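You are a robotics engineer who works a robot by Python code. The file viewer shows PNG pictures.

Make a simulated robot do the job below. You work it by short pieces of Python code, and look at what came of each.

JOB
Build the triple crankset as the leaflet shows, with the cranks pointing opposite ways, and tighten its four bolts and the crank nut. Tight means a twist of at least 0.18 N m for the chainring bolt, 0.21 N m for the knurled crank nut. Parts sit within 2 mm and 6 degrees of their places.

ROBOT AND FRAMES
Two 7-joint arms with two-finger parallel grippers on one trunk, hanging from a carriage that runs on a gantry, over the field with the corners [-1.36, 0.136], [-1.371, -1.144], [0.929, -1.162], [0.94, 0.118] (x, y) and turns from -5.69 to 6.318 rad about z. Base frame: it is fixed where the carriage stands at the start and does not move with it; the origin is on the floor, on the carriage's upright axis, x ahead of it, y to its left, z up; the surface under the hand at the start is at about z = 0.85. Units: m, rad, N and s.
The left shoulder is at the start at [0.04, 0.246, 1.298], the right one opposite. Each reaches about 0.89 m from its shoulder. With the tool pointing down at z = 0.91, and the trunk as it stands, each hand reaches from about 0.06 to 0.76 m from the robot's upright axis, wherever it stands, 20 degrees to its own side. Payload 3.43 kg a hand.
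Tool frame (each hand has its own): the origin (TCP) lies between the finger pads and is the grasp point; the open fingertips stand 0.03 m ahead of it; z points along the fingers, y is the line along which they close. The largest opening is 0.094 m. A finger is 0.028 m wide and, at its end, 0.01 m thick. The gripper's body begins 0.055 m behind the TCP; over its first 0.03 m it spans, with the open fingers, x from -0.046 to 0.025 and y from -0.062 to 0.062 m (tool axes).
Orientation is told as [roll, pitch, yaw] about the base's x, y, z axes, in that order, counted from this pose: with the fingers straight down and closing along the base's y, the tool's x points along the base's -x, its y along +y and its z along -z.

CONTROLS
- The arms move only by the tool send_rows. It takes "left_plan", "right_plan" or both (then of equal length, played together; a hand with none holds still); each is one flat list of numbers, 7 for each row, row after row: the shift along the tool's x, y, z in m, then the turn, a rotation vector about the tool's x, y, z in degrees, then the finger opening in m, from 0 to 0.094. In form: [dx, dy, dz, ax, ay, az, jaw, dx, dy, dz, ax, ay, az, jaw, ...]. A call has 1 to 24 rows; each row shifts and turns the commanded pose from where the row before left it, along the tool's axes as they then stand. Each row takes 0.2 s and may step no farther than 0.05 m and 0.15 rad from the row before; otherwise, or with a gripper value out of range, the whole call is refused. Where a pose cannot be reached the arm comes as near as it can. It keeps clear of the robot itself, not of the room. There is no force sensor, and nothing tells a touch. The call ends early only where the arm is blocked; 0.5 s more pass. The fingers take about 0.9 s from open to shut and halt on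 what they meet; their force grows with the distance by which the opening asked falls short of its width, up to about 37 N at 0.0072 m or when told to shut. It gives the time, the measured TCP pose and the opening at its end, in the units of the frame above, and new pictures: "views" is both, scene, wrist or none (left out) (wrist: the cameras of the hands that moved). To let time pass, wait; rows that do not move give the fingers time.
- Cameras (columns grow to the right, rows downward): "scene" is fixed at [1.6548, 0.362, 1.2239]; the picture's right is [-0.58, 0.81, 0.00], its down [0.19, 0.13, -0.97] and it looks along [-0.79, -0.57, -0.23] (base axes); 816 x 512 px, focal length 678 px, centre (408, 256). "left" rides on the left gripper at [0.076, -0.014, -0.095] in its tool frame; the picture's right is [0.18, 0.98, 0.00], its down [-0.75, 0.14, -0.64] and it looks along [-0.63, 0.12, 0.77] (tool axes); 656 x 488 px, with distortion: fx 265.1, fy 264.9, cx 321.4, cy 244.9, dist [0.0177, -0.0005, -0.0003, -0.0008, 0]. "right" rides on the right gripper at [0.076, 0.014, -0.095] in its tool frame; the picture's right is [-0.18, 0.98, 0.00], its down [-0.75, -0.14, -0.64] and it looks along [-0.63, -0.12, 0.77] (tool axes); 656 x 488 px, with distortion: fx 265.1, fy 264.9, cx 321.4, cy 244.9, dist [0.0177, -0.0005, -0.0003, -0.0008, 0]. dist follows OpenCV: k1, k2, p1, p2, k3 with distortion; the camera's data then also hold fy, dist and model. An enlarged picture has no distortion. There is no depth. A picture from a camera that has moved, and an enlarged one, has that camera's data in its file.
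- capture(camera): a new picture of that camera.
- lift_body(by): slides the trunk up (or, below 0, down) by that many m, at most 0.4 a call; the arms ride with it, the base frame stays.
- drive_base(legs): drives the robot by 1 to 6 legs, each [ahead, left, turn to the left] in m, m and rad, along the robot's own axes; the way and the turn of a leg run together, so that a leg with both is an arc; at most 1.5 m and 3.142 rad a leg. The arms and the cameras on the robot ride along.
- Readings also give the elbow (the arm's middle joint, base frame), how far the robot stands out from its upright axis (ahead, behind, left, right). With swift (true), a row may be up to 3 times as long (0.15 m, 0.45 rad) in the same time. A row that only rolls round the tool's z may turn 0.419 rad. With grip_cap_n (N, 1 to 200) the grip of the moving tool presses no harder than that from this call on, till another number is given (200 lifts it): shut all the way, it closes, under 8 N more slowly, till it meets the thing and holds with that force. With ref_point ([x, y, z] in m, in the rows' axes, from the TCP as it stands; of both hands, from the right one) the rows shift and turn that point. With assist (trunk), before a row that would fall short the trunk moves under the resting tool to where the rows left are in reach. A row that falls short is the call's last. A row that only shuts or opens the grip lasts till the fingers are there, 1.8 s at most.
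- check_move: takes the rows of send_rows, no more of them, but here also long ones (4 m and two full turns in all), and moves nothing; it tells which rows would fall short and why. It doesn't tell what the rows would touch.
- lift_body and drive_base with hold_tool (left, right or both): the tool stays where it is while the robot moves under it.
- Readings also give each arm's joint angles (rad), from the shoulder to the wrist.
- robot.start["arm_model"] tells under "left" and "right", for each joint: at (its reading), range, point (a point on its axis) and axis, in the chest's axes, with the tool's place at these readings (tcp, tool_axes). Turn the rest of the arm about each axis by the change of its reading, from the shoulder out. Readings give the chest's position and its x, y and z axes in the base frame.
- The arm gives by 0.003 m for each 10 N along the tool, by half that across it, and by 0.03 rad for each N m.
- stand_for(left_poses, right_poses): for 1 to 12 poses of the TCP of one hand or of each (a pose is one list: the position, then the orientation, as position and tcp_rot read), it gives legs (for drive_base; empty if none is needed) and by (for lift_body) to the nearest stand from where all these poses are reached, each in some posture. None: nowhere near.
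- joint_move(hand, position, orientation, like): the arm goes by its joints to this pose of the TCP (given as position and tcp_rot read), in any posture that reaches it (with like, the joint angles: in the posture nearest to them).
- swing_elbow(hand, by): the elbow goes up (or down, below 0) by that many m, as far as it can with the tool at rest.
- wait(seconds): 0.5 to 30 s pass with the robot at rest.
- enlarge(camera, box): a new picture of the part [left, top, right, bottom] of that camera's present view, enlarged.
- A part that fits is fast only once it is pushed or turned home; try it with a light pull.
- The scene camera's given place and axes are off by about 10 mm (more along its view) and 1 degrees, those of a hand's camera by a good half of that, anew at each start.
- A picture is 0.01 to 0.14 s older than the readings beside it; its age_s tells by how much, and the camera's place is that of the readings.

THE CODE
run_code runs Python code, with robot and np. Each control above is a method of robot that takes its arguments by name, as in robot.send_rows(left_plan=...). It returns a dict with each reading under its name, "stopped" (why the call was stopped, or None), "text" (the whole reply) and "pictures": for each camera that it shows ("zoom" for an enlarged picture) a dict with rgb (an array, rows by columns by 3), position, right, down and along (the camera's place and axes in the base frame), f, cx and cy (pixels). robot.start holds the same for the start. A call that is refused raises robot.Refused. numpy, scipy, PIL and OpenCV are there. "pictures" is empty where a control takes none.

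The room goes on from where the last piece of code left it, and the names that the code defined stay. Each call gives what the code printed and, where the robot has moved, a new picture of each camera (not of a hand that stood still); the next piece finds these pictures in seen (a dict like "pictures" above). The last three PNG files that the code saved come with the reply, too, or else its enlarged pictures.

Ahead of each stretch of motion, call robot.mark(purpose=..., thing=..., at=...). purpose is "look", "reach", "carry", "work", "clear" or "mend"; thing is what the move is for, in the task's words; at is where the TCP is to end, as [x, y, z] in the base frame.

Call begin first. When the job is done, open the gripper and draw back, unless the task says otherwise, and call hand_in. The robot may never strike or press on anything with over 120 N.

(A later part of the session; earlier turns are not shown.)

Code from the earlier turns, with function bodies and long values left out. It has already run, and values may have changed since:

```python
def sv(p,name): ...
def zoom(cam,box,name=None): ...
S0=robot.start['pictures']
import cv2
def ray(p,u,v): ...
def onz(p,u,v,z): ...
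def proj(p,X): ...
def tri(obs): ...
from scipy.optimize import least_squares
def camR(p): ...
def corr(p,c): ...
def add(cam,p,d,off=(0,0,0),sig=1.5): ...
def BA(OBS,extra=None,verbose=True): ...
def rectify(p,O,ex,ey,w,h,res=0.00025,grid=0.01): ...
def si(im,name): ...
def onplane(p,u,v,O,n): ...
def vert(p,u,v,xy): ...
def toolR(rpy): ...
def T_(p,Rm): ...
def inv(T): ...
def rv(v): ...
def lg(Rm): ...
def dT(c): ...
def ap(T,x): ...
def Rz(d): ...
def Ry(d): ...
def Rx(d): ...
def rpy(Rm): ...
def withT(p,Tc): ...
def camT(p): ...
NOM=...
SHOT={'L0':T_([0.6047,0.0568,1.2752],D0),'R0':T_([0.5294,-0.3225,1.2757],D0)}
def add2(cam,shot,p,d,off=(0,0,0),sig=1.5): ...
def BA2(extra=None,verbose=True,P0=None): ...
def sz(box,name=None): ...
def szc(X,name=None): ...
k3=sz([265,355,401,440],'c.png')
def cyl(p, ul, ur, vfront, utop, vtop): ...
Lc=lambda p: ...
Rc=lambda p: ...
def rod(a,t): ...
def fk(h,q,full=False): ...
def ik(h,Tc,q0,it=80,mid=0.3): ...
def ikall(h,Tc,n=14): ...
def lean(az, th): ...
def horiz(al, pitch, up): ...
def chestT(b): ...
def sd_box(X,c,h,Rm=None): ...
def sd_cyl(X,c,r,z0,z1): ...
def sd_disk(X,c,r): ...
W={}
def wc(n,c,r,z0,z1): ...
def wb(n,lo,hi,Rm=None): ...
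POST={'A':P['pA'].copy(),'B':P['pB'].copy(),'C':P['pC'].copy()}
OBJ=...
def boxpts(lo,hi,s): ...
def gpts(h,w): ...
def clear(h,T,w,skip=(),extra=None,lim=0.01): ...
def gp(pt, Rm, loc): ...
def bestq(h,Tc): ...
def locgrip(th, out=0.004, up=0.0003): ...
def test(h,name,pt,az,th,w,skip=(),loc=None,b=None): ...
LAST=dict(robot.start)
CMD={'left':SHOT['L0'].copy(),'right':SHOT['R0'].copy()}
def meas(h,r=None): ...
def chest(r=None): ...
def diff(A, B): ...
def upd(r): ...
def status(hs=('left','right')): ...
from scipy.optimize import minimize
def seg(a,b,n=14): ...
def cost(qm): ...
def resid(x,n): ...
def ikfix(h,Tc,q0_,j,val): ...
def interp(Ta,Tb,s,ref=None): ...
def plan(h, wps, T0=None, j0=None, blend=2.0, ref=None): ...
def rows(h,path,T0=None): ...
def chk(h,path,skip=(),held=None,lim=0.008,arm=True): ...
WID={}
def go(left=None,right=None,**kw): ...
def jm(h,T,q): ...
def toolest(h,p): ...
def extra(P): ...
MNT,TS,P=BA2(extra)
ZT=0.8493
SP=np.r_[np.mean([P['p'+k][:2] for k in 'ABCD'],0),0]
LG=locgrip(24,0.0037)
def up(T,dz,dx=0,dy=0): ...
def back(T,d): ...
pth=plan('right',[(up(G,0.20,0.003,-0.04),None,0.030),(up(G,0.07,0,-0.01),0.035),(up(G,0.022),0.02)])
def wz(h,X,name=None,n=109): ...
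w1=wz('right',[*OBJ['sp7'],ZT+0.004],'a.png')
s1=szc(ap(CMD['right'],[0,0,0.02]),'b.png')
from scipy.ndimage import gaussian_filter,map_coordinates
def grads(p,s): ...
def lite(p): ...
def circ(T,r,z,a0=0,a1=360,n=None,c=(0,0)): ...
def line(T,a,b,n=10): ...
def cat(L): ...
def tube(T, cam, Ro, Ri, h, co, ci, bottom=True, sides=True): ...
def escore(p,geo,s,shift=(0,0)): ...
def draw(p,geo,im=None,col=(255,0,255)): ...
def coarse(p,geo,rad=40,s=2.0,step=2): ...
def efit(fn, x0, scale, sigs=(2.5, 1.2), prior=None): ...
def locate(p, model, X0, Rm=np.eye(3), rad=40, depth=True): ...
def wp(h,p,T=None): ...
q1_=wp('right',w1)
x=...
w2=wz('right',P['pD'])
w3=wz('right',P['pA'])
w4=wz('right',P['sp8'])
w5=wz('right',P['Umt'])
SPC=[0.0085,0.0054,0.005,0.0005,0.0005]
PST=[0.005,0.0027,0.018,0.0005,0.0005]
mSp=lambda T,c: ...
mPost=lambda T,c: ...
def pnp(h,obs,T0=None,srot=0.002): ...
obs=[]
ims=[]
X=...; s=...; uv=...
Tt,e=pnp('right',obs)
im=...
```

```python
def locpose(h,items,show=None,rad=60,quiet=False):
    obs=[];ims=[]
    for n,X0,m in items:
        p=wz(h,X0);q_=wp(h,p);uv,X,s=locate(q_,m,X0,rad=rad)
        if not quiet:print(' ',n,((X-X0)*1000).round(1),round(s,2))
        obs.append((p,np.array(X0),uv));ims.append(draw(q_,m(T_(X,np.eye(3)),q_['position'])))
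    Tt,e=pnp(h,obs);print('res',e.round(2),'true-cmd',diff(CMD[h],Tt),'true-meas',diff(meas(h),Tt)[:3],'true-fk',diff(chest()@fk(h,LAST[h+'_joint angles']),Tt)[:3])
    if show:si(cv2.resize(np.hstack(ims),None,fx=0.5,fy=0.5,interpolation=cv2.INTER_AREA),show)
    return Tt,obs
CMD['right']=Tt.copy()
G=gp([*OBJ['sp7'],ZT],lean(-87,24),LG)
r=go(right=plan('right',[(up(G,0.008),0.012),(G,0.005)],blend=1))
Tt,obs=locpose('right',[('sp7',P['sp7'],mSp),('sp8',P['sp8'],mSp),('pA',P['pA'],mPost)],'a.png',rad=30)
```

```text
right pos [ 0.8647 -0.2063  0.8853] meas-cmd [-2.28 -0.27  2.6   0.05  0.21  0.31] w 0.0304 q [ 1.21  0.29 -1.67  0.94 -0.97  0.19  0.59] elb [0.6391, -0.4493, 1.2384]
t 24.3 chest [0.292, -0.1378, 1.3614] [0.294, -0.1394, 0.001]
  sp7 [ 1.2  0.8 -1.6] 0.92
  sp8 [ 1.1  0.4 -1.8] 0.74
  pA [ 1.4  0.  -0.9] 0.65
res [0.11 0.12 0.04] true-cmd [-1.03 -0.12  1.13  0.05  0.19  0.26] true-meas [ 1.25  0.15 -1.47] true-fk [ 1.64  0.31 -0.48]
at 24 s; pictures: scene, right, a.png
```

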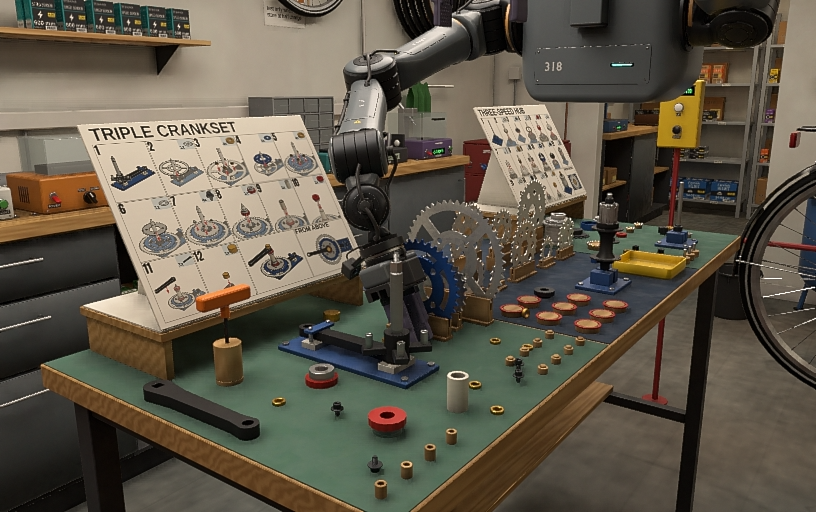

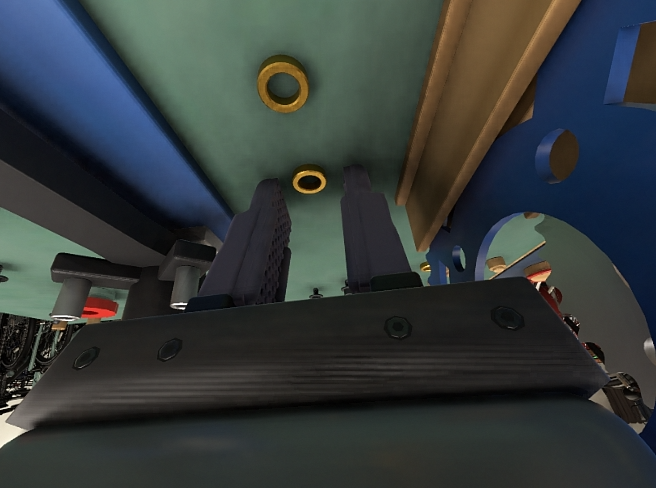

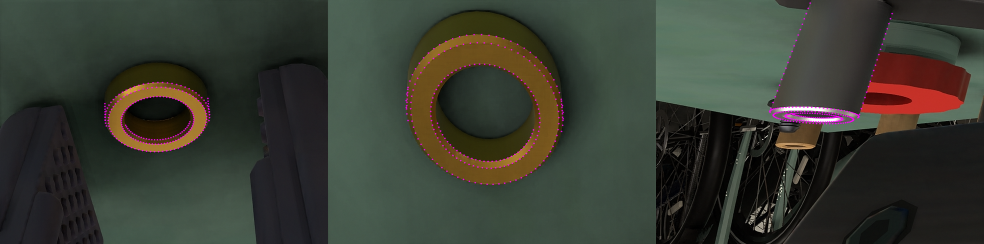

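```python
CMD['right']=T_(Tt[:3,3],CMD['right'][:3,:3])
r=go(right=[(G,0.024)])
Tt,obs=locpose('right',[('sp7',P['sp7'],mSp),('sp8',P['sp8'],mSp),('pA',P['pA'],mPost)],None,rad=30)
```

```text
right pos [ 0.8652 -0.2053  0.8831] meas-cmd [-1.78  0.73  0.4  -0.34 -0.02  0.33] w 0.0237 q [ 1.21  0.28 -1.68  0.93 -0.97  0.19  0.59] elb [0.6423, -0.4465, 1.2364]
t 24.9 chest [0.2921, -0.1379, 1.3614] [0.294, -0.1394, 0.001]
  sp7 [-0.5 -0.  -0.2] 0.94
  sp8 [-0.6 -0.2 -0.8] 0.72
  pA [-0.1 -1.  -0.2] 0.63
res [0.13 0.14 0.05] true-cmd [ 0.48  0.59  0.03 -0.35 -0.05  0.28] true-meas [ 2.26 -0.14 -0.37] true-fk [ 1.37  0.49 -0.7 ]
at 25 s; pictures: scene, right, 076_zoom.png, 077_zoom.png, 078_zoom.png
```

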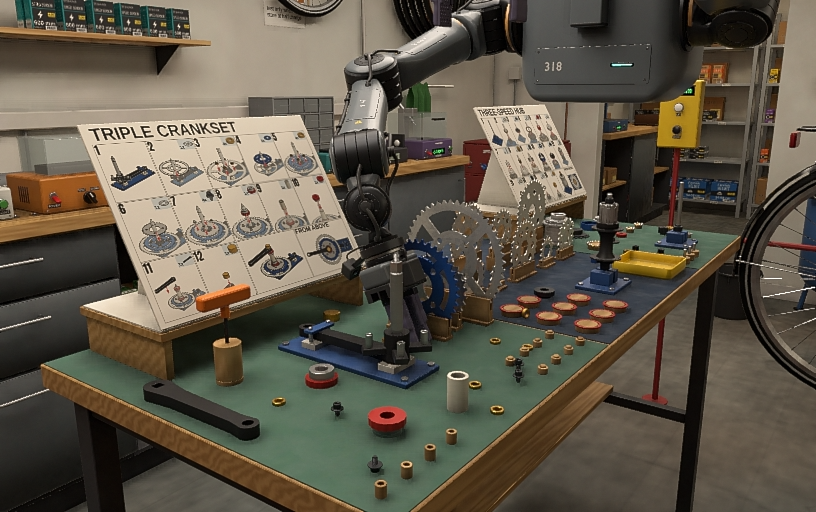

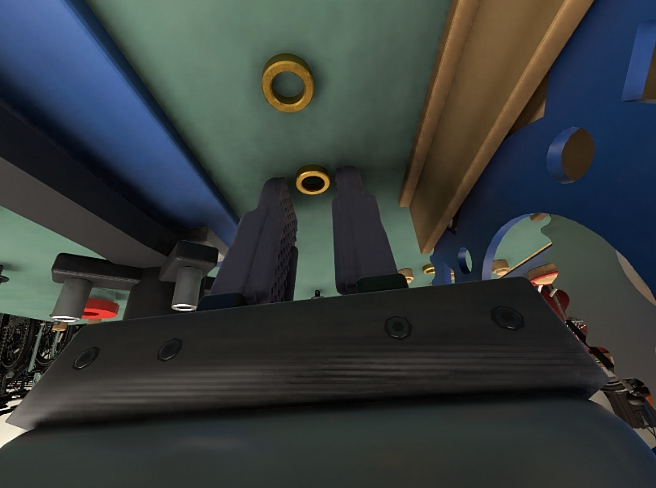

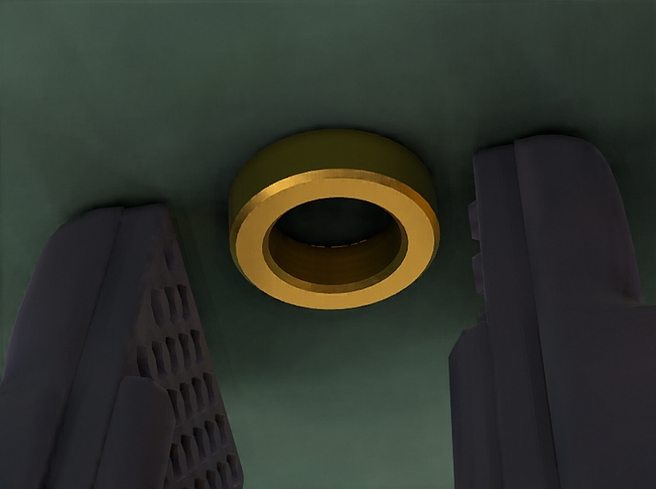

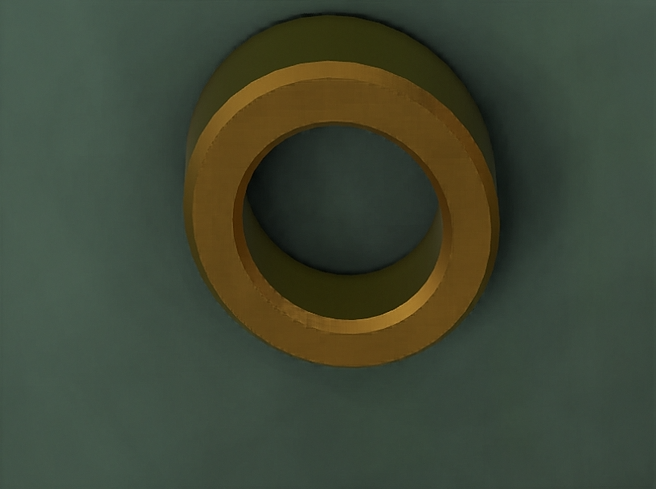

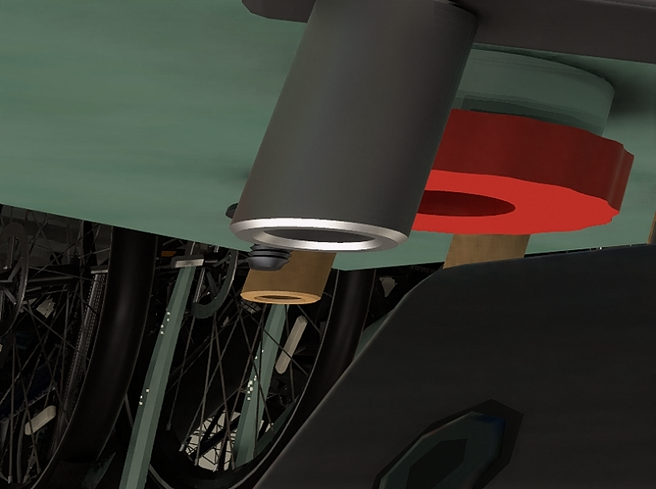

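```python
CMD['right']=T_(Tt[:3,3],CMD['right'][:3,:3])
def grip(h,cap=None,w=0.0):
    kw={} if cap is None else dict(grip_cap_n=cap)
    return go(**{h:[(CMD[h].copy(),w)]},**kw)
r=grip('right',16)
WID['right']=0.017;W.pop('sp7')
w1=wz('right',ap(CMD['right'],LG),'a.png')
```

```text
right pos [ 0.8665 -0.2044  0.8836] meas-cmd [-0.96  1.04  0.87 -0.57 -0.03 -0.01] w 0.0164 q [ 1.21  0.28 -1.67  0.94 -0.97  0.18  0.59] elb [0.643, -0.4461, 1.2407]
t 25.9 chest [0.292, -0.1377, 1.3614] [0.294, -0.1394, 0.001]
at 26 s; pictures: scene, right, a.png
```

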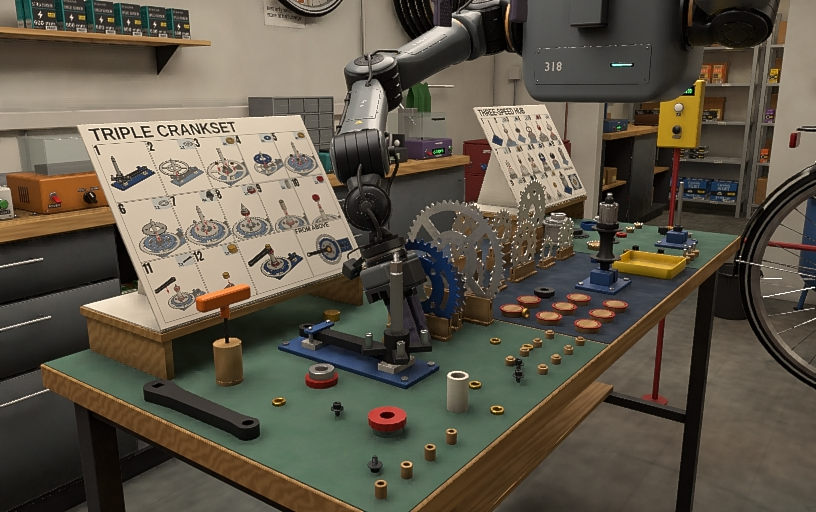

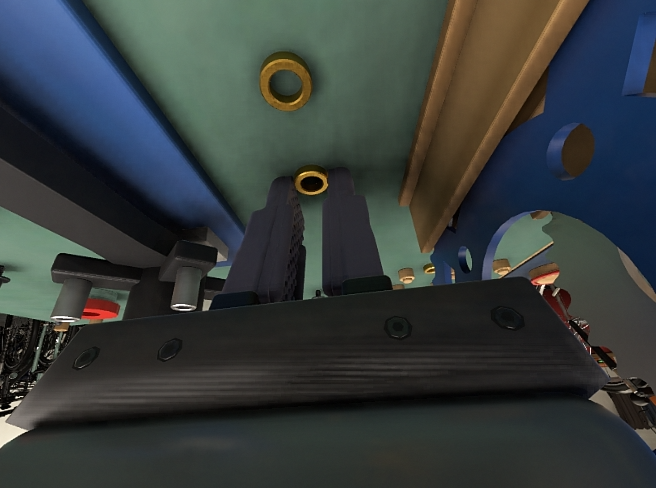

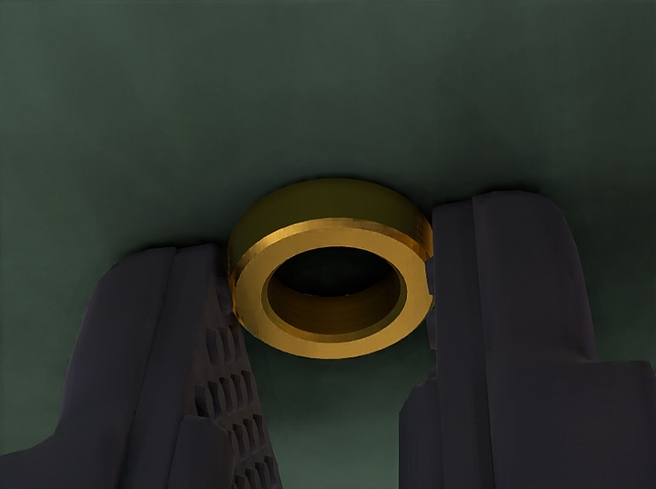

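```python
B1=(0.292,-0.138,0,1.361);B2=(0.47,-0.16,0,1.361)
for pt,az,th in(((0.915,-0.29,1.0),-75,24),((0.915,-0.285,1.02),-85,32),((0.92,-0.285,1.0),-70,30)):
    T=gp(pt,lean(az,th),LG);p_=withT(S0['right'],T@MNT['right'])
    print(pt,az,th,proj(p_,np.array([POST[k] for k in 'ABCD'])).round(0).tolist(),'cam',p_['position'],clear('right',T,0.017,lim=0.05)[:3],[round(bestq('right',inv(chestT(b))@T)[1],2) for b in(B1,B2)])
def ringgrasp(c,Rtip,phi=8,yaw=-0.5):
    Rm=lean(90+yaw,phi);return gp(c,Rm,[0,0,0.03+Rtip])
cB=np.array([0.7080,-0.2310,0.9535])
GB=ringgrasp(cB,0.077);print(GB)
def ringplace(z,Rtip,pitch,al=97.6,c=None):
    c=SP if c is None else c
    return gp([c[0],c[1],z],horiz(al,pitch,-1),[0,0,0.03+Rtip])
for n,T in(('grasp',GB),('up',up(GB,0.07)),('pre',ringplace(1.045,0.077,2)),('down',ringplace(ZT+0.046,0.077,4))):
    print(n,[(np.round(bestq('left',inv(chestT(b))@T)[0],1),round(bestq('left',inv(chestT(b))@T)[1],2)) for b in(B1,B2)],clear('left',T,0.004,lim=0.02)[:6])
```

```text
(0.915, -0.29, 1.0) -75 24 [[230.0, 167.0], [239.0, 201.0], [288.0, 201.0], [287.0, 168.0]] cam [ 0.9259 -0.3915  1.0882] [(np.float64(45.4), 'cam', 'leaflet')] [np.float64(0.44), np.float64(0.46)]
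(0.915, -0.285, 1.02) -85 32 [[243.0, 134.0], [259.0, 167.0], [306.0, 162.0], [299.0, 128.0]] cam [ 0.9091 -0.3981  1.0933] [(np.float64(38.5), 'cam', 'leaflet')] [np.float64(0.5), np.float64(0.53)]
(0.92, -0.285, 1.0) -70 30 [[219.0, 144.0], [227.0, 180.0], [278.0, 183.0], [281.0, 149.0]] cam [ 0.9427 -0.3933  1.0772] [(np.float64(36.3), 'cam', 'leaflet')] [np.float64(0.44), np.float64(0.49)]
[[ 0.0086  1.     -0.0012  0.7081]
 [ 0.9902 -0.0087 -0.1392 -0.2161]
 [-0.1392  0.     -0.9903  1.0595]
 [ 0.      0.      0.      1.    ]]
grasp [(array([ 1.8,  0. , -1.9,  1.7, -1.1,  0.2,  1.7]), np.float64(0.41)), (array([ 1.8, -0. , -1.9,  2.2, -1.1, -0.1,  2.2]), np.float64(0.3))] [(np.float64(-0.0), 'fing', 'ring_big')]
up [(array([ 2. ,  0. , -1.9,  1.7, -1. ,  0.3,  1.7]), np.float64(0.43)), (array([ 2. ,  0. , -1.8,  2.3, -1. ,  0.1,  2.3]), np.float64(0.24))] []
pre [(array([ 1. ,  0.4, -1.2,  0.8, -0.6,  1. ,  2.1]), np.float64(0.75)), (array([ 0.4,  0.8, -0.8,  1.7, -0.6,  0.6,  2.2]), np.float64(0.81))] []
down [(array([ 0.9,  0.2, -1.5,  0.3,  0. ,  1.3,  2.5]), np.float64(-0.31)), (array([ 0.6,  0.7, -1.3,  1.2, -0.3,  0.9,  2.1]), np.float64(0.89))] [(np.float64(8.4), 'body', 'table'), (np.float64(14.4), 'body', 'b2'), (np.float64(16.0), 'body', 'sp2')]
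at 26 s; pictures: none, as the robot has not moved
```

```python
def safe(**ps):
    n=max(len(p) for p in ps.values());ps={h:(p+[p[-1]]*(n-len(p)))[:24] for h,p in ps.items()}
    t=robot.check_move(**{h+'_plan':rows(h,p) for h,p in ps.items()})['text']
    ok=t.strip()=='every row is in reach'
    if not ok:print(t)
    return ok
def handgap(pl,pr):
    n=max(len(pl),len(pr));pl=pl+[pl[-1]]*(n-len(pl));pr=pr+[pr[-1]]*(n-len(pr))
    from scipy.spatial import cKDTree
    return min(cKDTree(ap(a[0],np.vstack(list(gpts('left',a[1]).values())))).query(ap(b[0],np.vstack(list(gpts('right',b[1]).values()))[::3]))[0].min() for a,b in zip(pl,pr))
TW=gp((0.915,-0.30,1.03),lean(-82,33),LG)
pr_=plan('right',[(up(CMD['right'],0.02),0.015),(up(CMD['right'],0.10,0.006,-0.03),0.03),(TW,0.035)])
pl_=plan('left',[(up(back(GB,0.035),0.04),None,0.02),(back(GB,0.035),0.025)])
chk('right',pr_,('table',),arm=False,lim=0.015);chk('left',pl_,arm=False,lim=0.02);print(handgap(pl_,pr_))
if safe(left=pl_,right=pr_):
    robot.mark(purpose='reach',thing='big chainring',at=[float(a) for a in GB[:3,3]])
    r=go(left=pl_,right=pr_)
    w1=wz('right',ap(CMD['right'],LG),'a.png');w2=wz('left',ap(CMD['left'],[0,0,0.045]),'b.png');s1=szc(ap(CMD['left'],[0,0,0.04]),'c.png')
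```

```text
right 10 rows; near: [(9.1, 0, 'body', 'ring_blue')]
left 15 rows; near: [(14.4, 14, 'fing', 'ring_big')]
0.12599989304988216
left pos [ 0.7072 -0.2098  1.0958] meas-cmd [-0.97  1.44  1.68  0.09  0.17  0.12] w 0.0198 q [ 2.06 -0.03 -2.13  1.77 -0.78  0.35  1.82] elb [0.6384, 0.0701, 1.5041]
right pos [ 0.9113 -0.3058  1.0654] meas-cmd [-4.86  2.42  2.9  -0.42 -0.25 -0.03] w 0.0164 q [ 1.5   0.48 -1.65  0.94 -1.24  0.55  0.38] elb [0.6459, -0.511, 1.3369]
t 29.3 chest [0.2912, -0.1371, 1.3603] [0.294, -0.1394, 0.001]
at 29 s; pictures: scene, right, left, a.png, b.png, c.png
```

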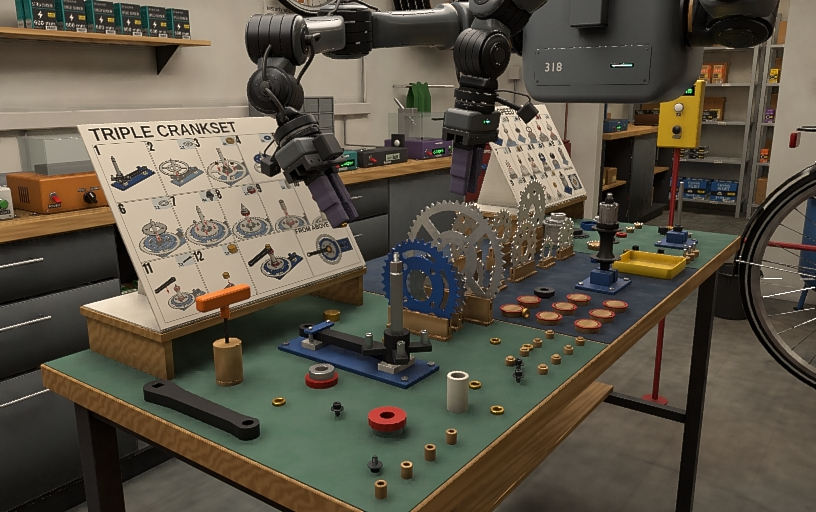

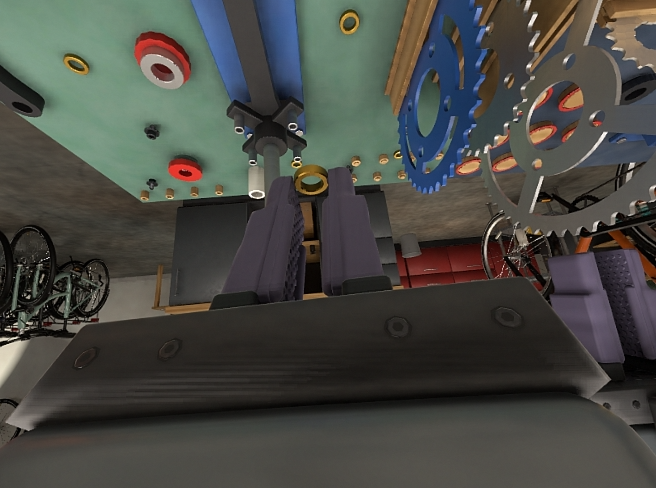

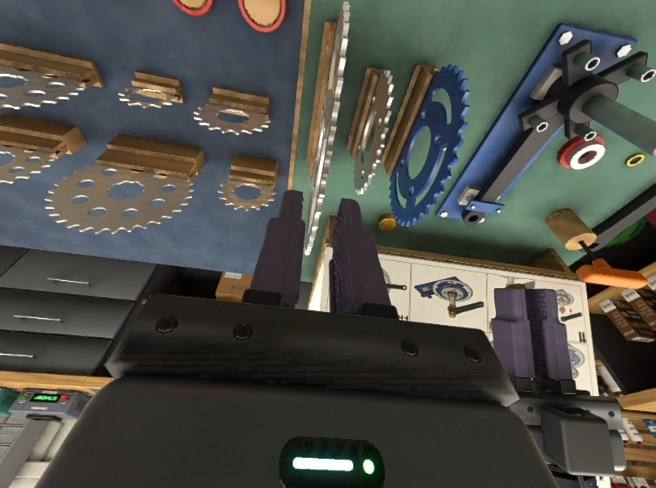

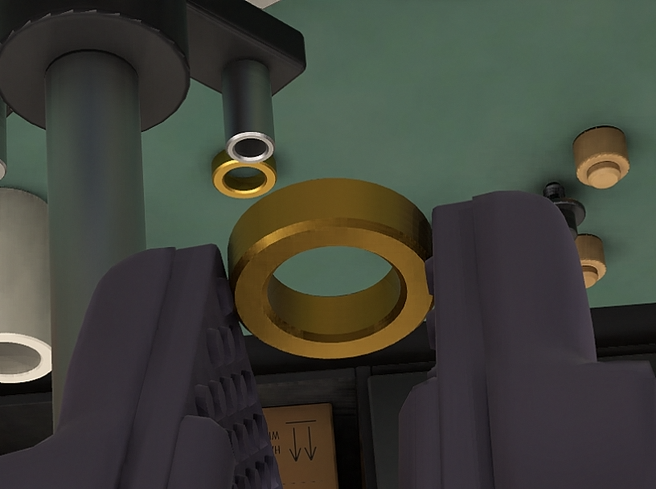

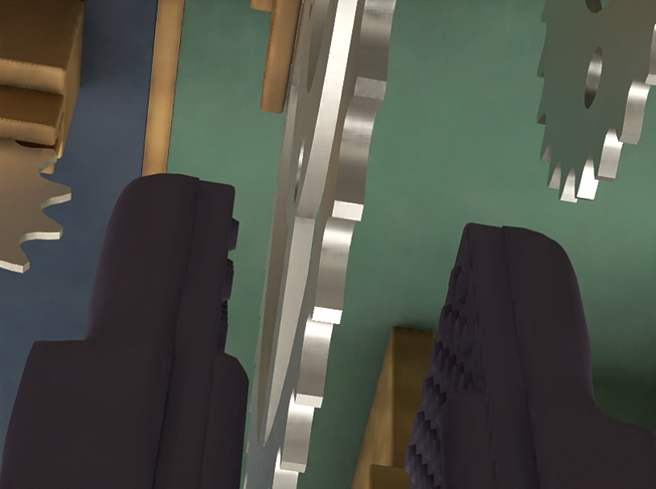

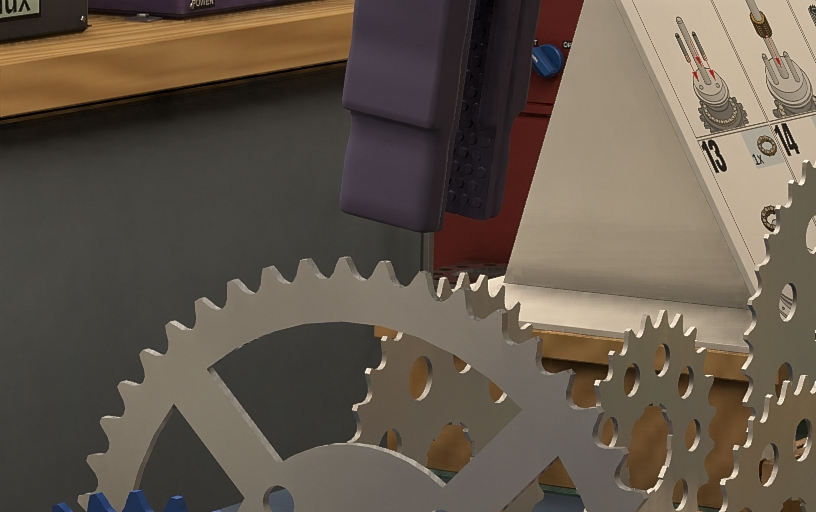

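```python
def ringgeo(T,cam,kind,t=0.003,holes=(0,1,2,3),arcs=True):
    # T: ring centre, z normal, holes at 45 degrees
    c=ap(inv(T),cam);s=np.sign(c[2]);L=[]
    for k in holes:
        a=np.radians(45+90*k);hc=0.038*np.array([np.cos(a),np.sin(a)]);L.append(circ(T,RH,s*t/2,c=hc,n=36))
    if arcs:
        L.append(circ(T,0.026,s*t/2,n=60))
        if kind!='small':
            Ro={'big':0.082,'blue':0.0575}[kind]
            for k in range(4):L+=[circ(T,0.0475,s*t/2,90*k-30,90*k+30,n=14),circ(T,Ro,s*t/2,90*k-33,90*k+33,n=14)]
    return cat(L)
RH=0.0054
Tt,obs=locpose('left',[('pC',P['pC'],mPost),('pD',P['pD'],mPost),('pB',P['pB'],mPost),('sp1',np.r_[OBJ['sp1'],0.8542],mSp)],'a.png',rad=40)
TL=Tt
Tt,obs=locpose('right',[('pC',P['pC'],mPost),('pD',P['pD'],mPost),('pA',P['pA'],mPost),('sp8',P['sp8'],mSp),('sp1',np.r_[OBJ['sp1'],0.8542],mSp)],'b.png',rad=50)
TR=Tt
RB=Rz(-0.5)@np.array([[0,0,1.],[1,0,0],[0,1,0]]) # ring x=+Y, y=+Z, z=+X
TB=T_(cB,RB)
im=w2['rgb'].copy();q_=wp('left',w2,TL)
for s in(-1,1):im=draw(q_,circ(TB,0.1,s*0.0015,40,130,n=60),im)
im=draw(q_,cat([line(TL,[0.014,sy*0.0099,0.03],[0.014,sy*0.0099,0.0]) for sy in(-1,1)]),im,(0,255,255))
si(im,'c.png');print(ap(inv(TL),ap(TB,[0,0.1,0])))
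```

```text
pC [ 1.7 -2.6 -3.4] 0.74
  pD [-4.7 -0.3  4.6] 0.83
  pB [ 1.7 -2.4 -3.1] 0.73
  sp1 [ 1.7 -2.  -2.2] 0.89
res [0.03 0.07 0.04 0.12] true-cmd [-0.83  2.72  3.42  0.06  0.17 -0.11] true-meas [0.14 1.28 1.74] true-fk [1.95 1.49 2.01]
  pC [ 1.9  0.3 -1. ] 0.78
  pD [ 1.5 -0.  -1. ] 0.7
  pA [ 2.   0.8 -2.3] 0.69
  sp8 [ 1.3  0.6 -1.9] 0.8
  sp1 [ 2.   1.8 -3. ] 0.74
res [0.31 0.18 0.23 0.23 0.24] true-cmd [-2.56  1.02  2.25 -0.46 -0.24 -0.12] true-meas [ 2.29 -1.4  -0.64] true-fk [ 1.74 -0.83 -0.32]
[-0.0162  0.001   0.0467]
at 29 s; pictures: a.png, b.png, c.png
```

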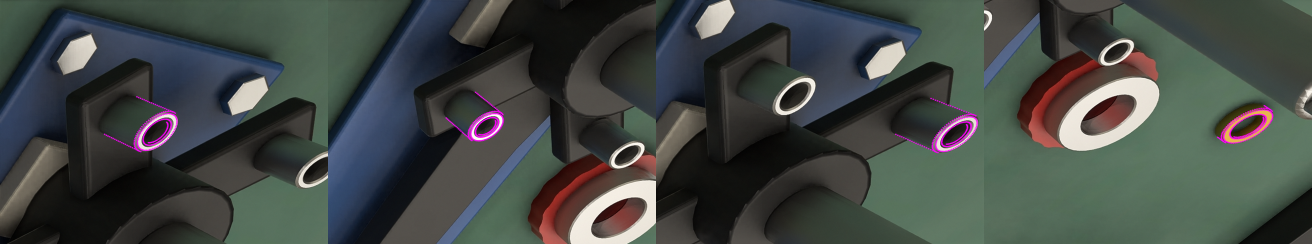

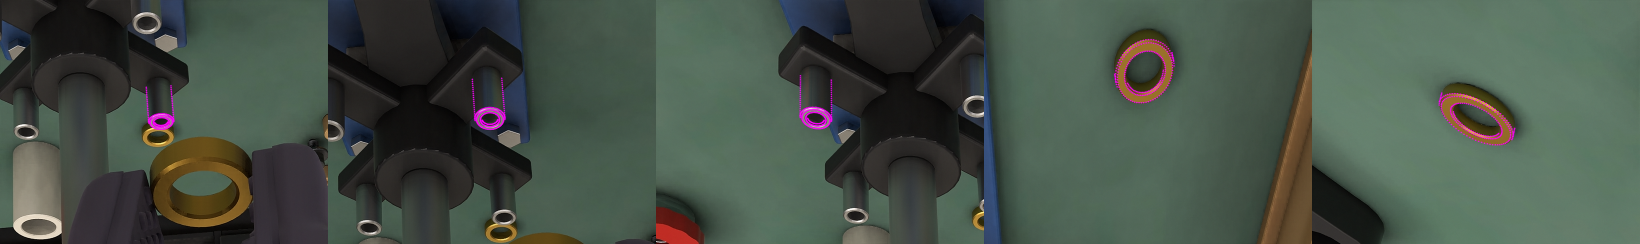

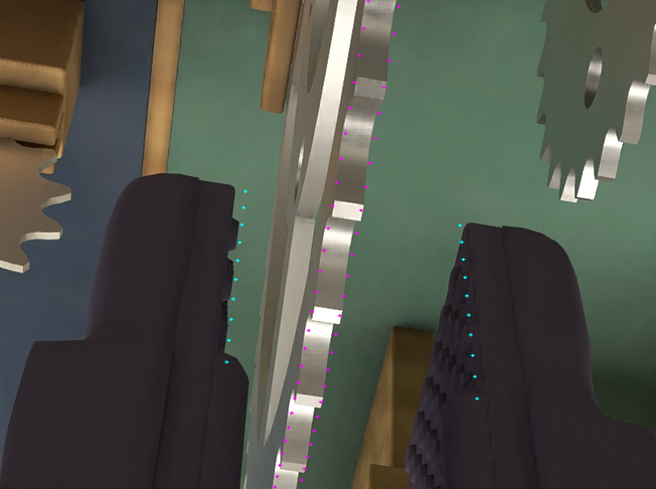

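```python
def rebase(h,Tt,rot=False):
    CMD[h]=Tt.copy() if rot else T_(Tt[:3,3],CMD[h][:3,:3])
rebase('left',TL);rebase('right',TR)
r=go(left=plan('left',[(GB,0.012,0.012)],blend=1.5))
w2=wz('left',ap(CMD['left'],[0.01,0,0.02]),'a.png')
TL,obs=locpose('left',[('pC',P['pC'],mPost),('pD',P['pD'],mPost),('sp1',np.r_[OBJ['sp1'],0.8542],mSp)],None,rad=40,quiet=True)
print(ap(inv(TL),ap(TB,[[0,0.1,0],[0,0,0]])))
```

```text
left pos [ 0.709  -0.2179  1.0571] meas-cmd [ 0.87 -1.79 -2.36  0.27  0.17  0.01] w 0.013 q [ 1.98 -0.08 -2.18  1.71 -0.74  0.3   1.81] elb [0.6457, 0.0567, 1.478]
t 30.8 chest [0.2912, -0.1371, 1.3606] [0.294, -0.1394, 0.001]
res [0.49 0.47 0.45] true-cmd [-4.01 -1.67 -0.39  0.2  -0.6   0.45] true-meas [-4.88  0.12  1.97] true-fk [-3.43 -0.26  2.64]
[[-0.0123  0.0038  0.0074]
 [ 0.0012  0.0028  0.1064]]
at 31 s; pictures: scene, left, a.png
```

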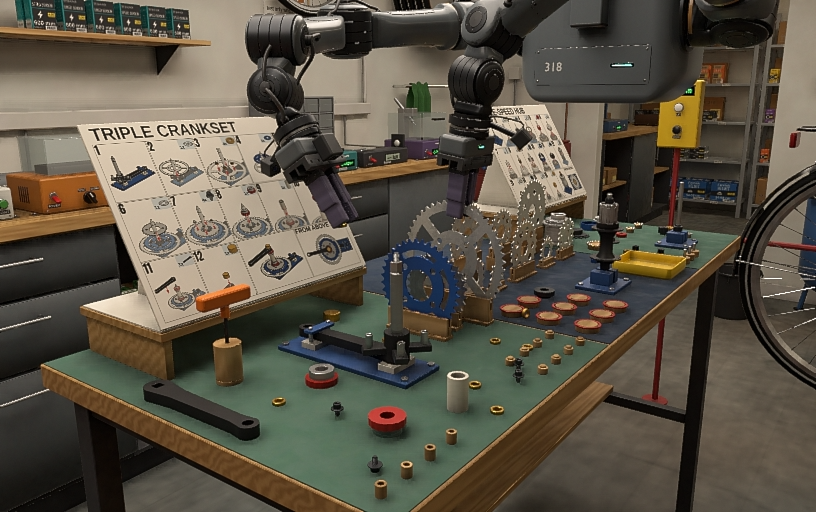

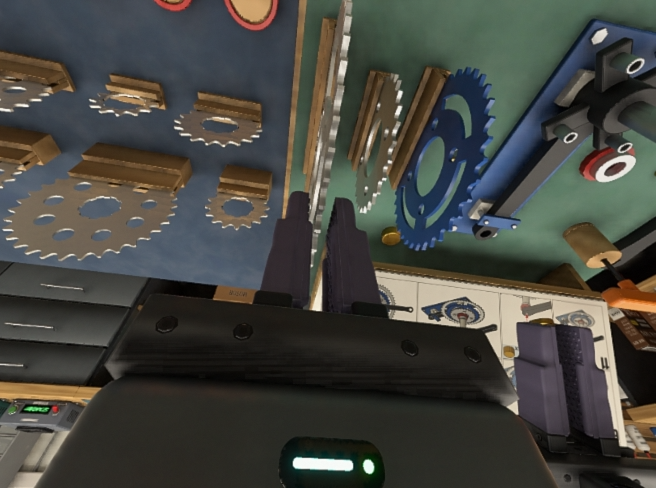

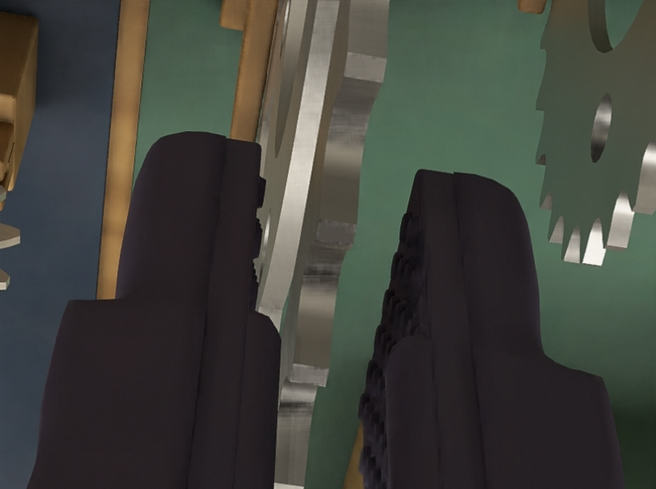

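```python
qt=withT(w2,MNT['left'])
for u,v in((308,377),(336,233),(365,66)):
    o,d=ray(qt,u,v);c=np.array([0,0,0.107]);ts=np.linspace(0.05,0.2,3001);X=o+ts[:,None]*d;k=np.argmax(np.hypot(X[:,0]-c[0],X[:,2]-c[2])<0.1);print(X[k])
si(np.zeros((8,8,3),np.uint8),'a.png')
```

```text
[ 0.005  -0.0012  0.0072]
[ 0.0184 -0.0012  0.0087]
[ 0.0313 -0.0012  0.0121]
at 31 s; pictures: a.png
```

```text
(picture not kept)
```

```python
T1=CMD['left']@T_([0,-0.0011,0],np.eye(3))
r=go(left=[(T1,0.008),(T1,0.0)],grip_cap_n=200)
WID['left']=0.003;W.pop('ring_big')
CMD['left']=GB.copy()
def diskpts(T,R_):
    return ap(T,[[r*np.cos(t),r*np.sin(t),0] for r in np.linspace(0.026,R_,7) for t in np.linspace(0,2*np.pi,90,endpoint=False)])
HB=inv(GB)@TB;HELD=diskpts(HB,0.1);print(HB)
TP=ringplace(1.05,0.077,2)
Tm=interp(up(GB,0.10),TP,0.5,ref=[0,0,0.107]);Tm=up(Tm,0.05,-0.02,0.03)
pl_=plan('left',[(up(GB,0.045),0.012),(up(GB,0.085),0.025),(Tm,0.04),(up(TP,0.012),0.04),(TP,0.015)],ref=[0,0,0.107])
chk('left',pl_,('rack_big','rackb_big','table'),held=HELD,arm=False,lim=0.03)
from scipy.spatial import cKDTree
tr_=cKDTree(ap(CMD['right'],np.vstack(list(gpts('right',0.017).values()))))
print([round(tr_.query(ap(T,HELD))[0].min(),3) for T,_ in pl_])
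print([round(W['thread'](ap(T,HELD)).min(),3) for T,_ in pl_])
print(safe(left=pl_))
```

```text
left pos [ 0.7074 -0.2174  1.0575] meas-cmd [ 0.37 -1.3  -1.96  0.27  0.17  0.01] w 0.0027 q [ 1.98 -0.08 -2.18  1.71 -0.74  0.3   1.81] elb [0.6457, 0.0567, 1.478]
t 31.7 chest [0.2912, -0.1371, 1.3606] [0.294, -0.1394, 0.001]
[[ 0.9903 -0.1392  0.      0.    ]
 [-0.      0.      1.     -0.    ]
 [-0.1392 -0.9903 -0.      0.107 ]
 [ 0.      0.      0.      1.    ]]
left 24 rows; near: [(19.3, 10, 'held', 'ring_small'), (29.4, 16, 'held', 'ring_blue')]
[np.float64(0.183), np.float64(0.18), np.float64(0.175), np.float64(0.171), np.float64(0.167), np.float64(0.162), np.float64(0.15), np.float64(0.129), np.float64(0.108), np.float64(0.089), np.float64(0.075), np.float64(0.066), np.float64(0.064), np.float64(0.057), np.float64(0.048), np.float64(0.037), np.float64(0.027), np.float64(0.02), np.float64(0.017), np.float64(0.014), np.float64(0.013), np.float64(0.013), np.float64(0.013), np.float64(0.012)]
[np.float64(0.241), np.float64(0.241), np.float64(0.241), np.float64(0.241), np.float64(0.241), np.float64(0.241), np.float64(0.238), np.float64(0.229), np.float64(0.219), np.float64(0.205), np.float64(0.191), np.float64(0.177), np.float64(0.164), np.float64(0.15), np.float64(0.134), np.float64(0.115), np.float64(0.098), np.float64(0.082), np.float64(0.069), np.float64(0.058), np.float64(0.05), np.float64(0.045), np.float64(0.04), np.float64(0.037)]
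True
at 32 s; pictures: scene, left
```

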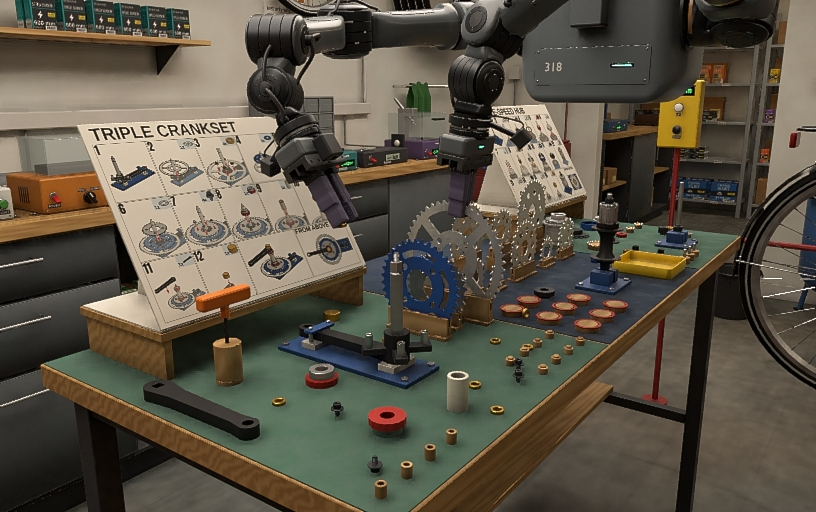

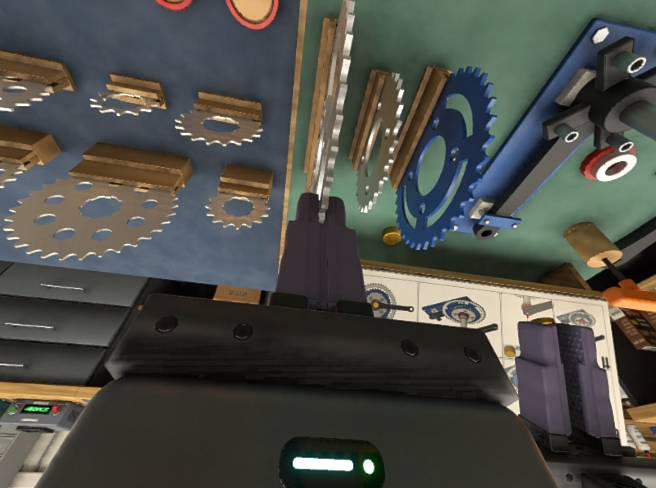

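```python
TP=up(ringplace(1.055,0.077,2),0,-0.005,0.02)
Tm=interp(up(GB,0.10),TP,0.5,ref=[0,0,0.107]);Tm=up(Tm,0.055,-0.025,0.025)
pl_=plan('left',[(up(GB,0.045),0.012),(up(GB,0.09),0.025),(Tm,0.04),(up(TP,0.012),0.04),(TP,0.02)],ref=[0,0,0.107])
chk('left',pl_,('rack_big','rackb_big','table'),held=HELD,arm=False,lim=0.03)
print(min(tr_.query(ap(T,HELD))[0].min() for T,_ in pl_))
if safe(left=pl_):
    robot.mark(purpose='carry',thing='big chainring',at=[float(a) for a in ringplace(ZT+0.046,0.077,4)[:3,3]])
    r=go(left=pl_)
    s1=szc([0.954,-0.15,1.05],'a.png')
```

```text
left 24 rows; near: [(25.6, 10, 'held', 'ring_small')]
0.030472292699235175
left pos [ 0.9325 -0.0425  1.056 ] meas-cmd [-2.34 -0.61 -2.73  0.29 -0.08 -0.21] w 0.0027 q [ 1.03  0.54 -1.37  0.95 -0.3   1.02  2.44] elb [0.5988, 0.258, 1.2062]
t 37.0 chest [0.2916, -0.1366, 1.3627] [0.294, -0.1394, 0.001]
at 37 s; pictures: scene, left, a.png
```

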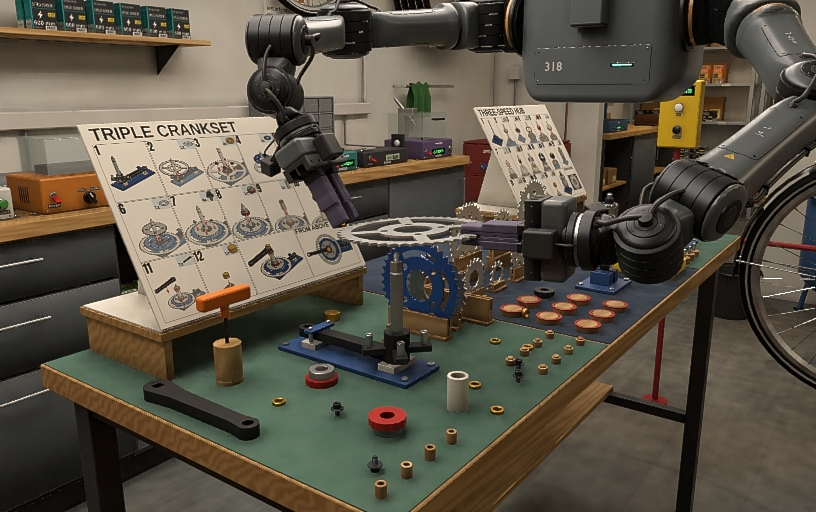

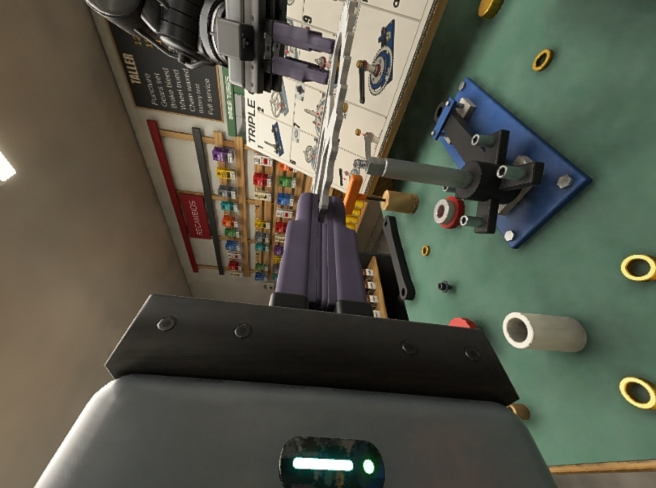

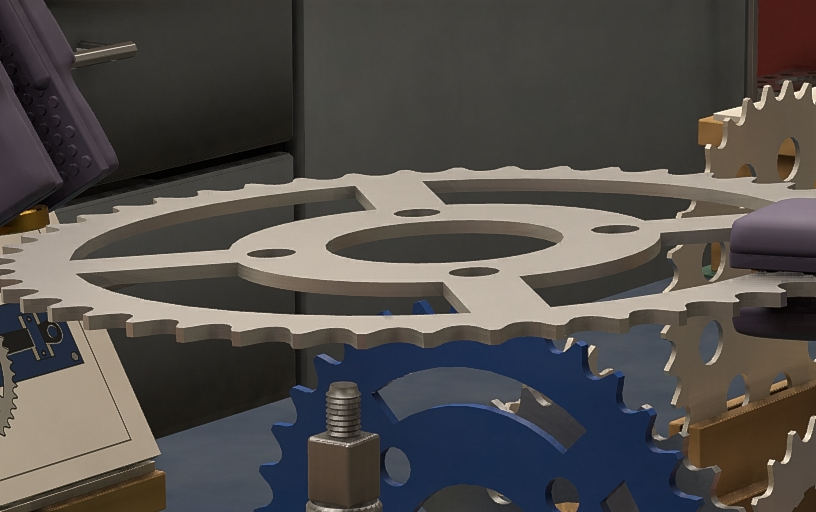

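```python
bl=diff(CMD['left'],meas('left'));br=diff(CMD['right'],meas('right'))
r=upd(robot.drive_base(legs=[[0.178,-0.022,0.0]],hold_tool='both'));status()
TL,obs=locpose('left',[('pC',P['pC'],mPost),('pD',P['pD'],mPost),('pB',P['pB'],mPost),('sp8',P['sp8'],mSp),('sp3',P['sp3'],mSp),('sp2',P['sp2'],mSp)],'a.png',rad=70)
TR,obs=locpose('right',[('pC',P['pC'],mPost),('pD',P['pD'],mPost),('pA',P['pA'],mPost),('sp8',P['sp8'],mSp),('sp1',np.r_[OBJ['sp1'],0.8542],mSp)],'b.png',rad=50)
```

```text
left pos [ 0.9328 -0.0424  1.0574] meas-cmd [-2.04 -0.51 -1.33 -0.06 -0.07  0.08] w 0.0027 q [ 0.77  1.01 -1.35  1.74 -0.09  0.72  2.46] elb [0.6593, 0.3598, 1.2181]
right pos [ 0.9138 -0.306   1.0655] meas-cmd [ 0.21  1.2   0.74  0.01 -0.05  0.17] w 0.0164 q [ 1.31  0.92 -1.44  1.9  -1.13  0.22  0.83] elb [0.7317, -0.6559, 1.3029]
t 41.3 chest [0.4705, -0.1591, 1.3602] [0.4674, -0.159, 0.002]
  pC [-3.2  7.5 10.1] 0.76
  pD [-0.4  1.7  4.3] 0.74
  pB [-3.2  4.5  7.3] 0.82
  sp8 [ 0.4 -1.5  2.4] 0.82
  sp3 [ 1.1 -0.5  2. ] 0.87
  sp2 [ 1.  -0.2  2.1] 0.9
res [0.15 0.2  0.08 0.09 0.15 0.11] true-cmd [-0.68  0.03 -3.35 -0.01 -0.09  0.05] true-meas [ 1.35  0.54 -2.01] true-fk [ 0.82 -0.66 -1.08]
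  pC [-0.9  1.8 -0.8] 0.77
  pD [-1.5  0.4  0.1] 0.74
  pA [-1.1  0.3 -0.3] 0.67
  sp8 [-1.8  0.4 -0.5] 0.8
  sp1 [-0.9  0.5 -0.2] 0.75
res [0.31 0.15 0.22 0.23 0.25] true-cmd [ 1.47  0.22 -0.4  -0.04 -0.02  0.06] true-meas [ 1.26 -0.98 -1.15] true-fk [ 1.63 -1.68  0.2 ]
at 41 s; pictures: scene, a.png, b.png
```

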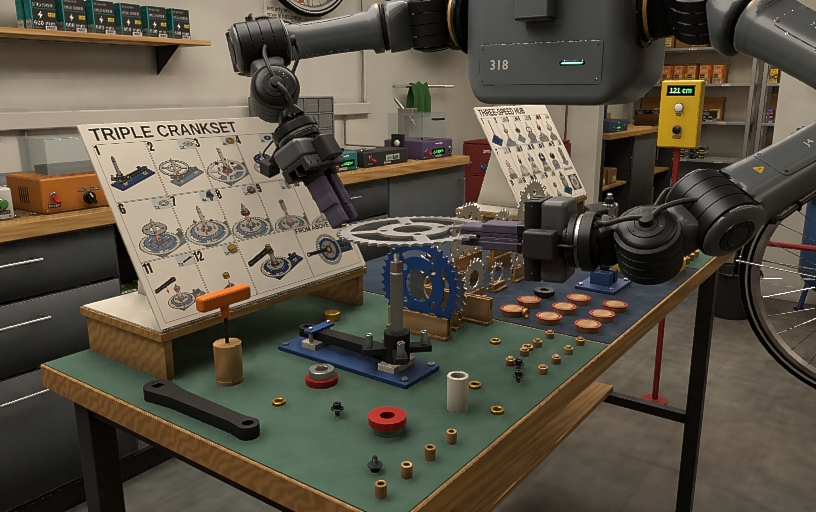

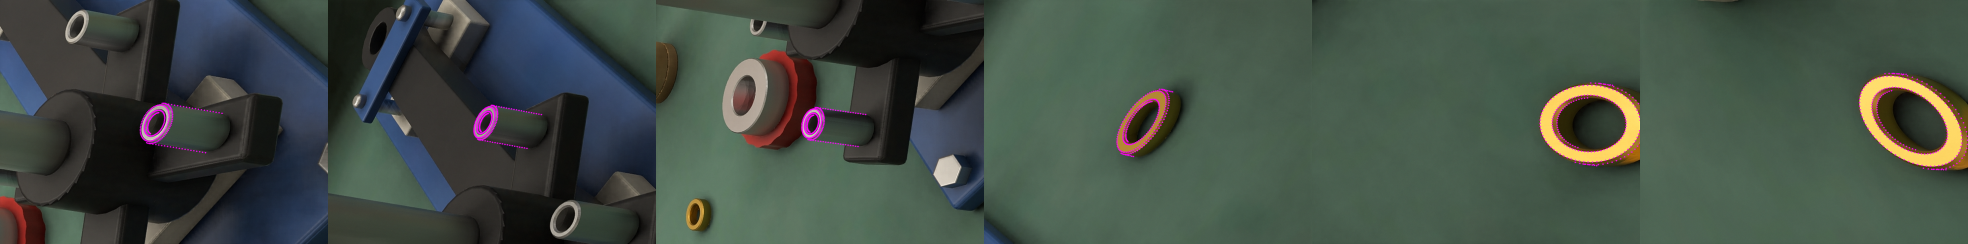

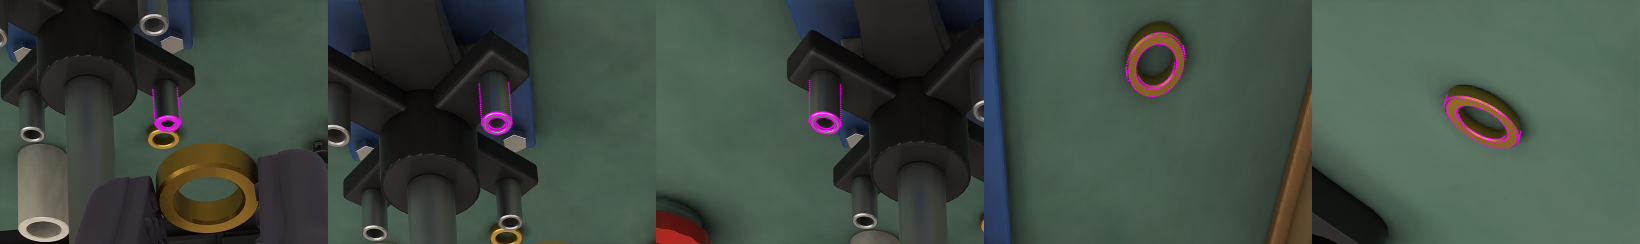

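```python
def readT(h): 
    return interp(meas(h),chest()@fk(h,LAST[h+'_joint angles']),0.5)
def addshot(h,obs,names,sig=1.0):
    k=h[0].upper()+str(len(SHOT));SHOT[k]=readT(h)
    for (p,X,uv),n in zip(obs,names):add2(h,k,p,{n:tuple(uv)},sig=sig)
    return k
kr=addshot('right',obs,'pC pD pA sp8 sp1'.split())
TL,obs=locpose('left',[('pC',P['pC'],mPost),('pD',P['pD'],mPost),('pB',P['pB'],mPost),('pA',P['pA'],mPost),('sp8',P['sp8'],mSp),('sp3',P['sp3'],mSp),('sp2',P['sp2'],mSp),('sp1',np.r_[OBJ['sp1'],0.8542],mSp)],None,rad=70,quiet=True)
kl=addshot('left',obs,'pC pD pB pA sp8 sp3 sp2 sp1'.split())
add2('scene',None,k3,dict(sp1=(83,271)))
MNT,TS,P=BA2(extra,P0=P)
for k in 'pA pB pC pD stop sp1 sp2 sp3 sp8'.split():print(k,P[k])
print([np.linalg.norm(P[a]-P[b]).round(5) for a,b in(('pA','pB'),('pB','pC'),('pC','pD'),('pD','pA'))])
rebase('left',TS[kl]);rebase('right',TS[kr])
s1=szc([0.95,-0.15,1.05])
Tr0=TS[kl]@HB
def fitring(pics,Tr0,kind,sig=(4,2.5,1.2),pw=0.0,**kw):
    mk=lambda x:T_(Tr0[:3,3]+x[:3],rv(x[3:])@Tr0[:3,:3])
    x,s=efit(lambda x:[(p,ringgeo(mk(x),p['position'],kind,**kw)) for p in pics],np.zeros(6),[3e-4]*3+[0.005]*3,sigs=sig,prior=(lambda x:pw*np.sum((x[:3]/0.001)**2)))
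    return mk(x),s
Tr1,s=fitring([s1],Tr0,'big',pw=0.002);print(s,diff(Tr0,Tr1))
si(draw(s1,ringgeo(Tr1,s1['position'],'big')),'a.png')
```

```text
res [0.27 0.54 0.44 1.56 0.39 0.1  0.23 0.02] true-cmd [-1.04  0.05 -3.46 -0.06 -0.21 -0.08] true-meas [ 1.    0.56 -2.13] true-fk [ 0.47 -0.64 -1.2 ]
rms 0.5125458199584413 finger 1.2241753049746837
[[-0.0061 -0.0068  0.0033 -0.0078  0.0018  0.0019]
 [ 0.0033 -0.0026 -0.0098  0.0062 -0.0118  0.006 ]
 [ 0.0032  0.0037  0.009   0.0011  0.0028 -0.0093]] [ 0.0006  0.0007 -0.0003]
L0 [ 0.0001  0.0001 -0.0002 -0.0003 -0.0004  0.0002]
L1 [ 0.0002 -0.0001 -0.0001  0.0001  0.0006 -0.0005]
L4 [0.0003 0.0006 0.0002 0.0003 0.0002 0.0007]
R0 [-0.0001  0.0005  0.0002  0.0004 -0.0002 -0.0008]
R3 [-0.     -0.0005 -0.0006 -0.0002  0.0002  0.0004]
bad right R3 pA [-2.9448  2.517 ]
bad left L4 pA [ 1.7416 -3.3917]
pA [ 0.98   -0.1936  0.9079]
pB [ 0.9794 -0.1409  0.908 ]
pC [ 0.9258 -0.1403  0.9081]
pD [ 0.9254 -0.194   0.908 ]
stop [ 0.9526 -0.1674  1.0196]
sp1 [ 1.1164 -0.2292  0.8552]
sp2 [0.9793 0.0033 0.8553]
sp3 [ 0.9322 -0.0549  0.8553]
sp8 [ 0.8667 -0.2494  0.8552]
[np.float64(0.05268), np.float64(0.05364), np.float64(0.05362), np.float64(0.0546)]
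0.9153723605627146 [-1.66  2.06 -0.08  0.43  0.22  0.15]
at 41 s; pictures: a.png
```

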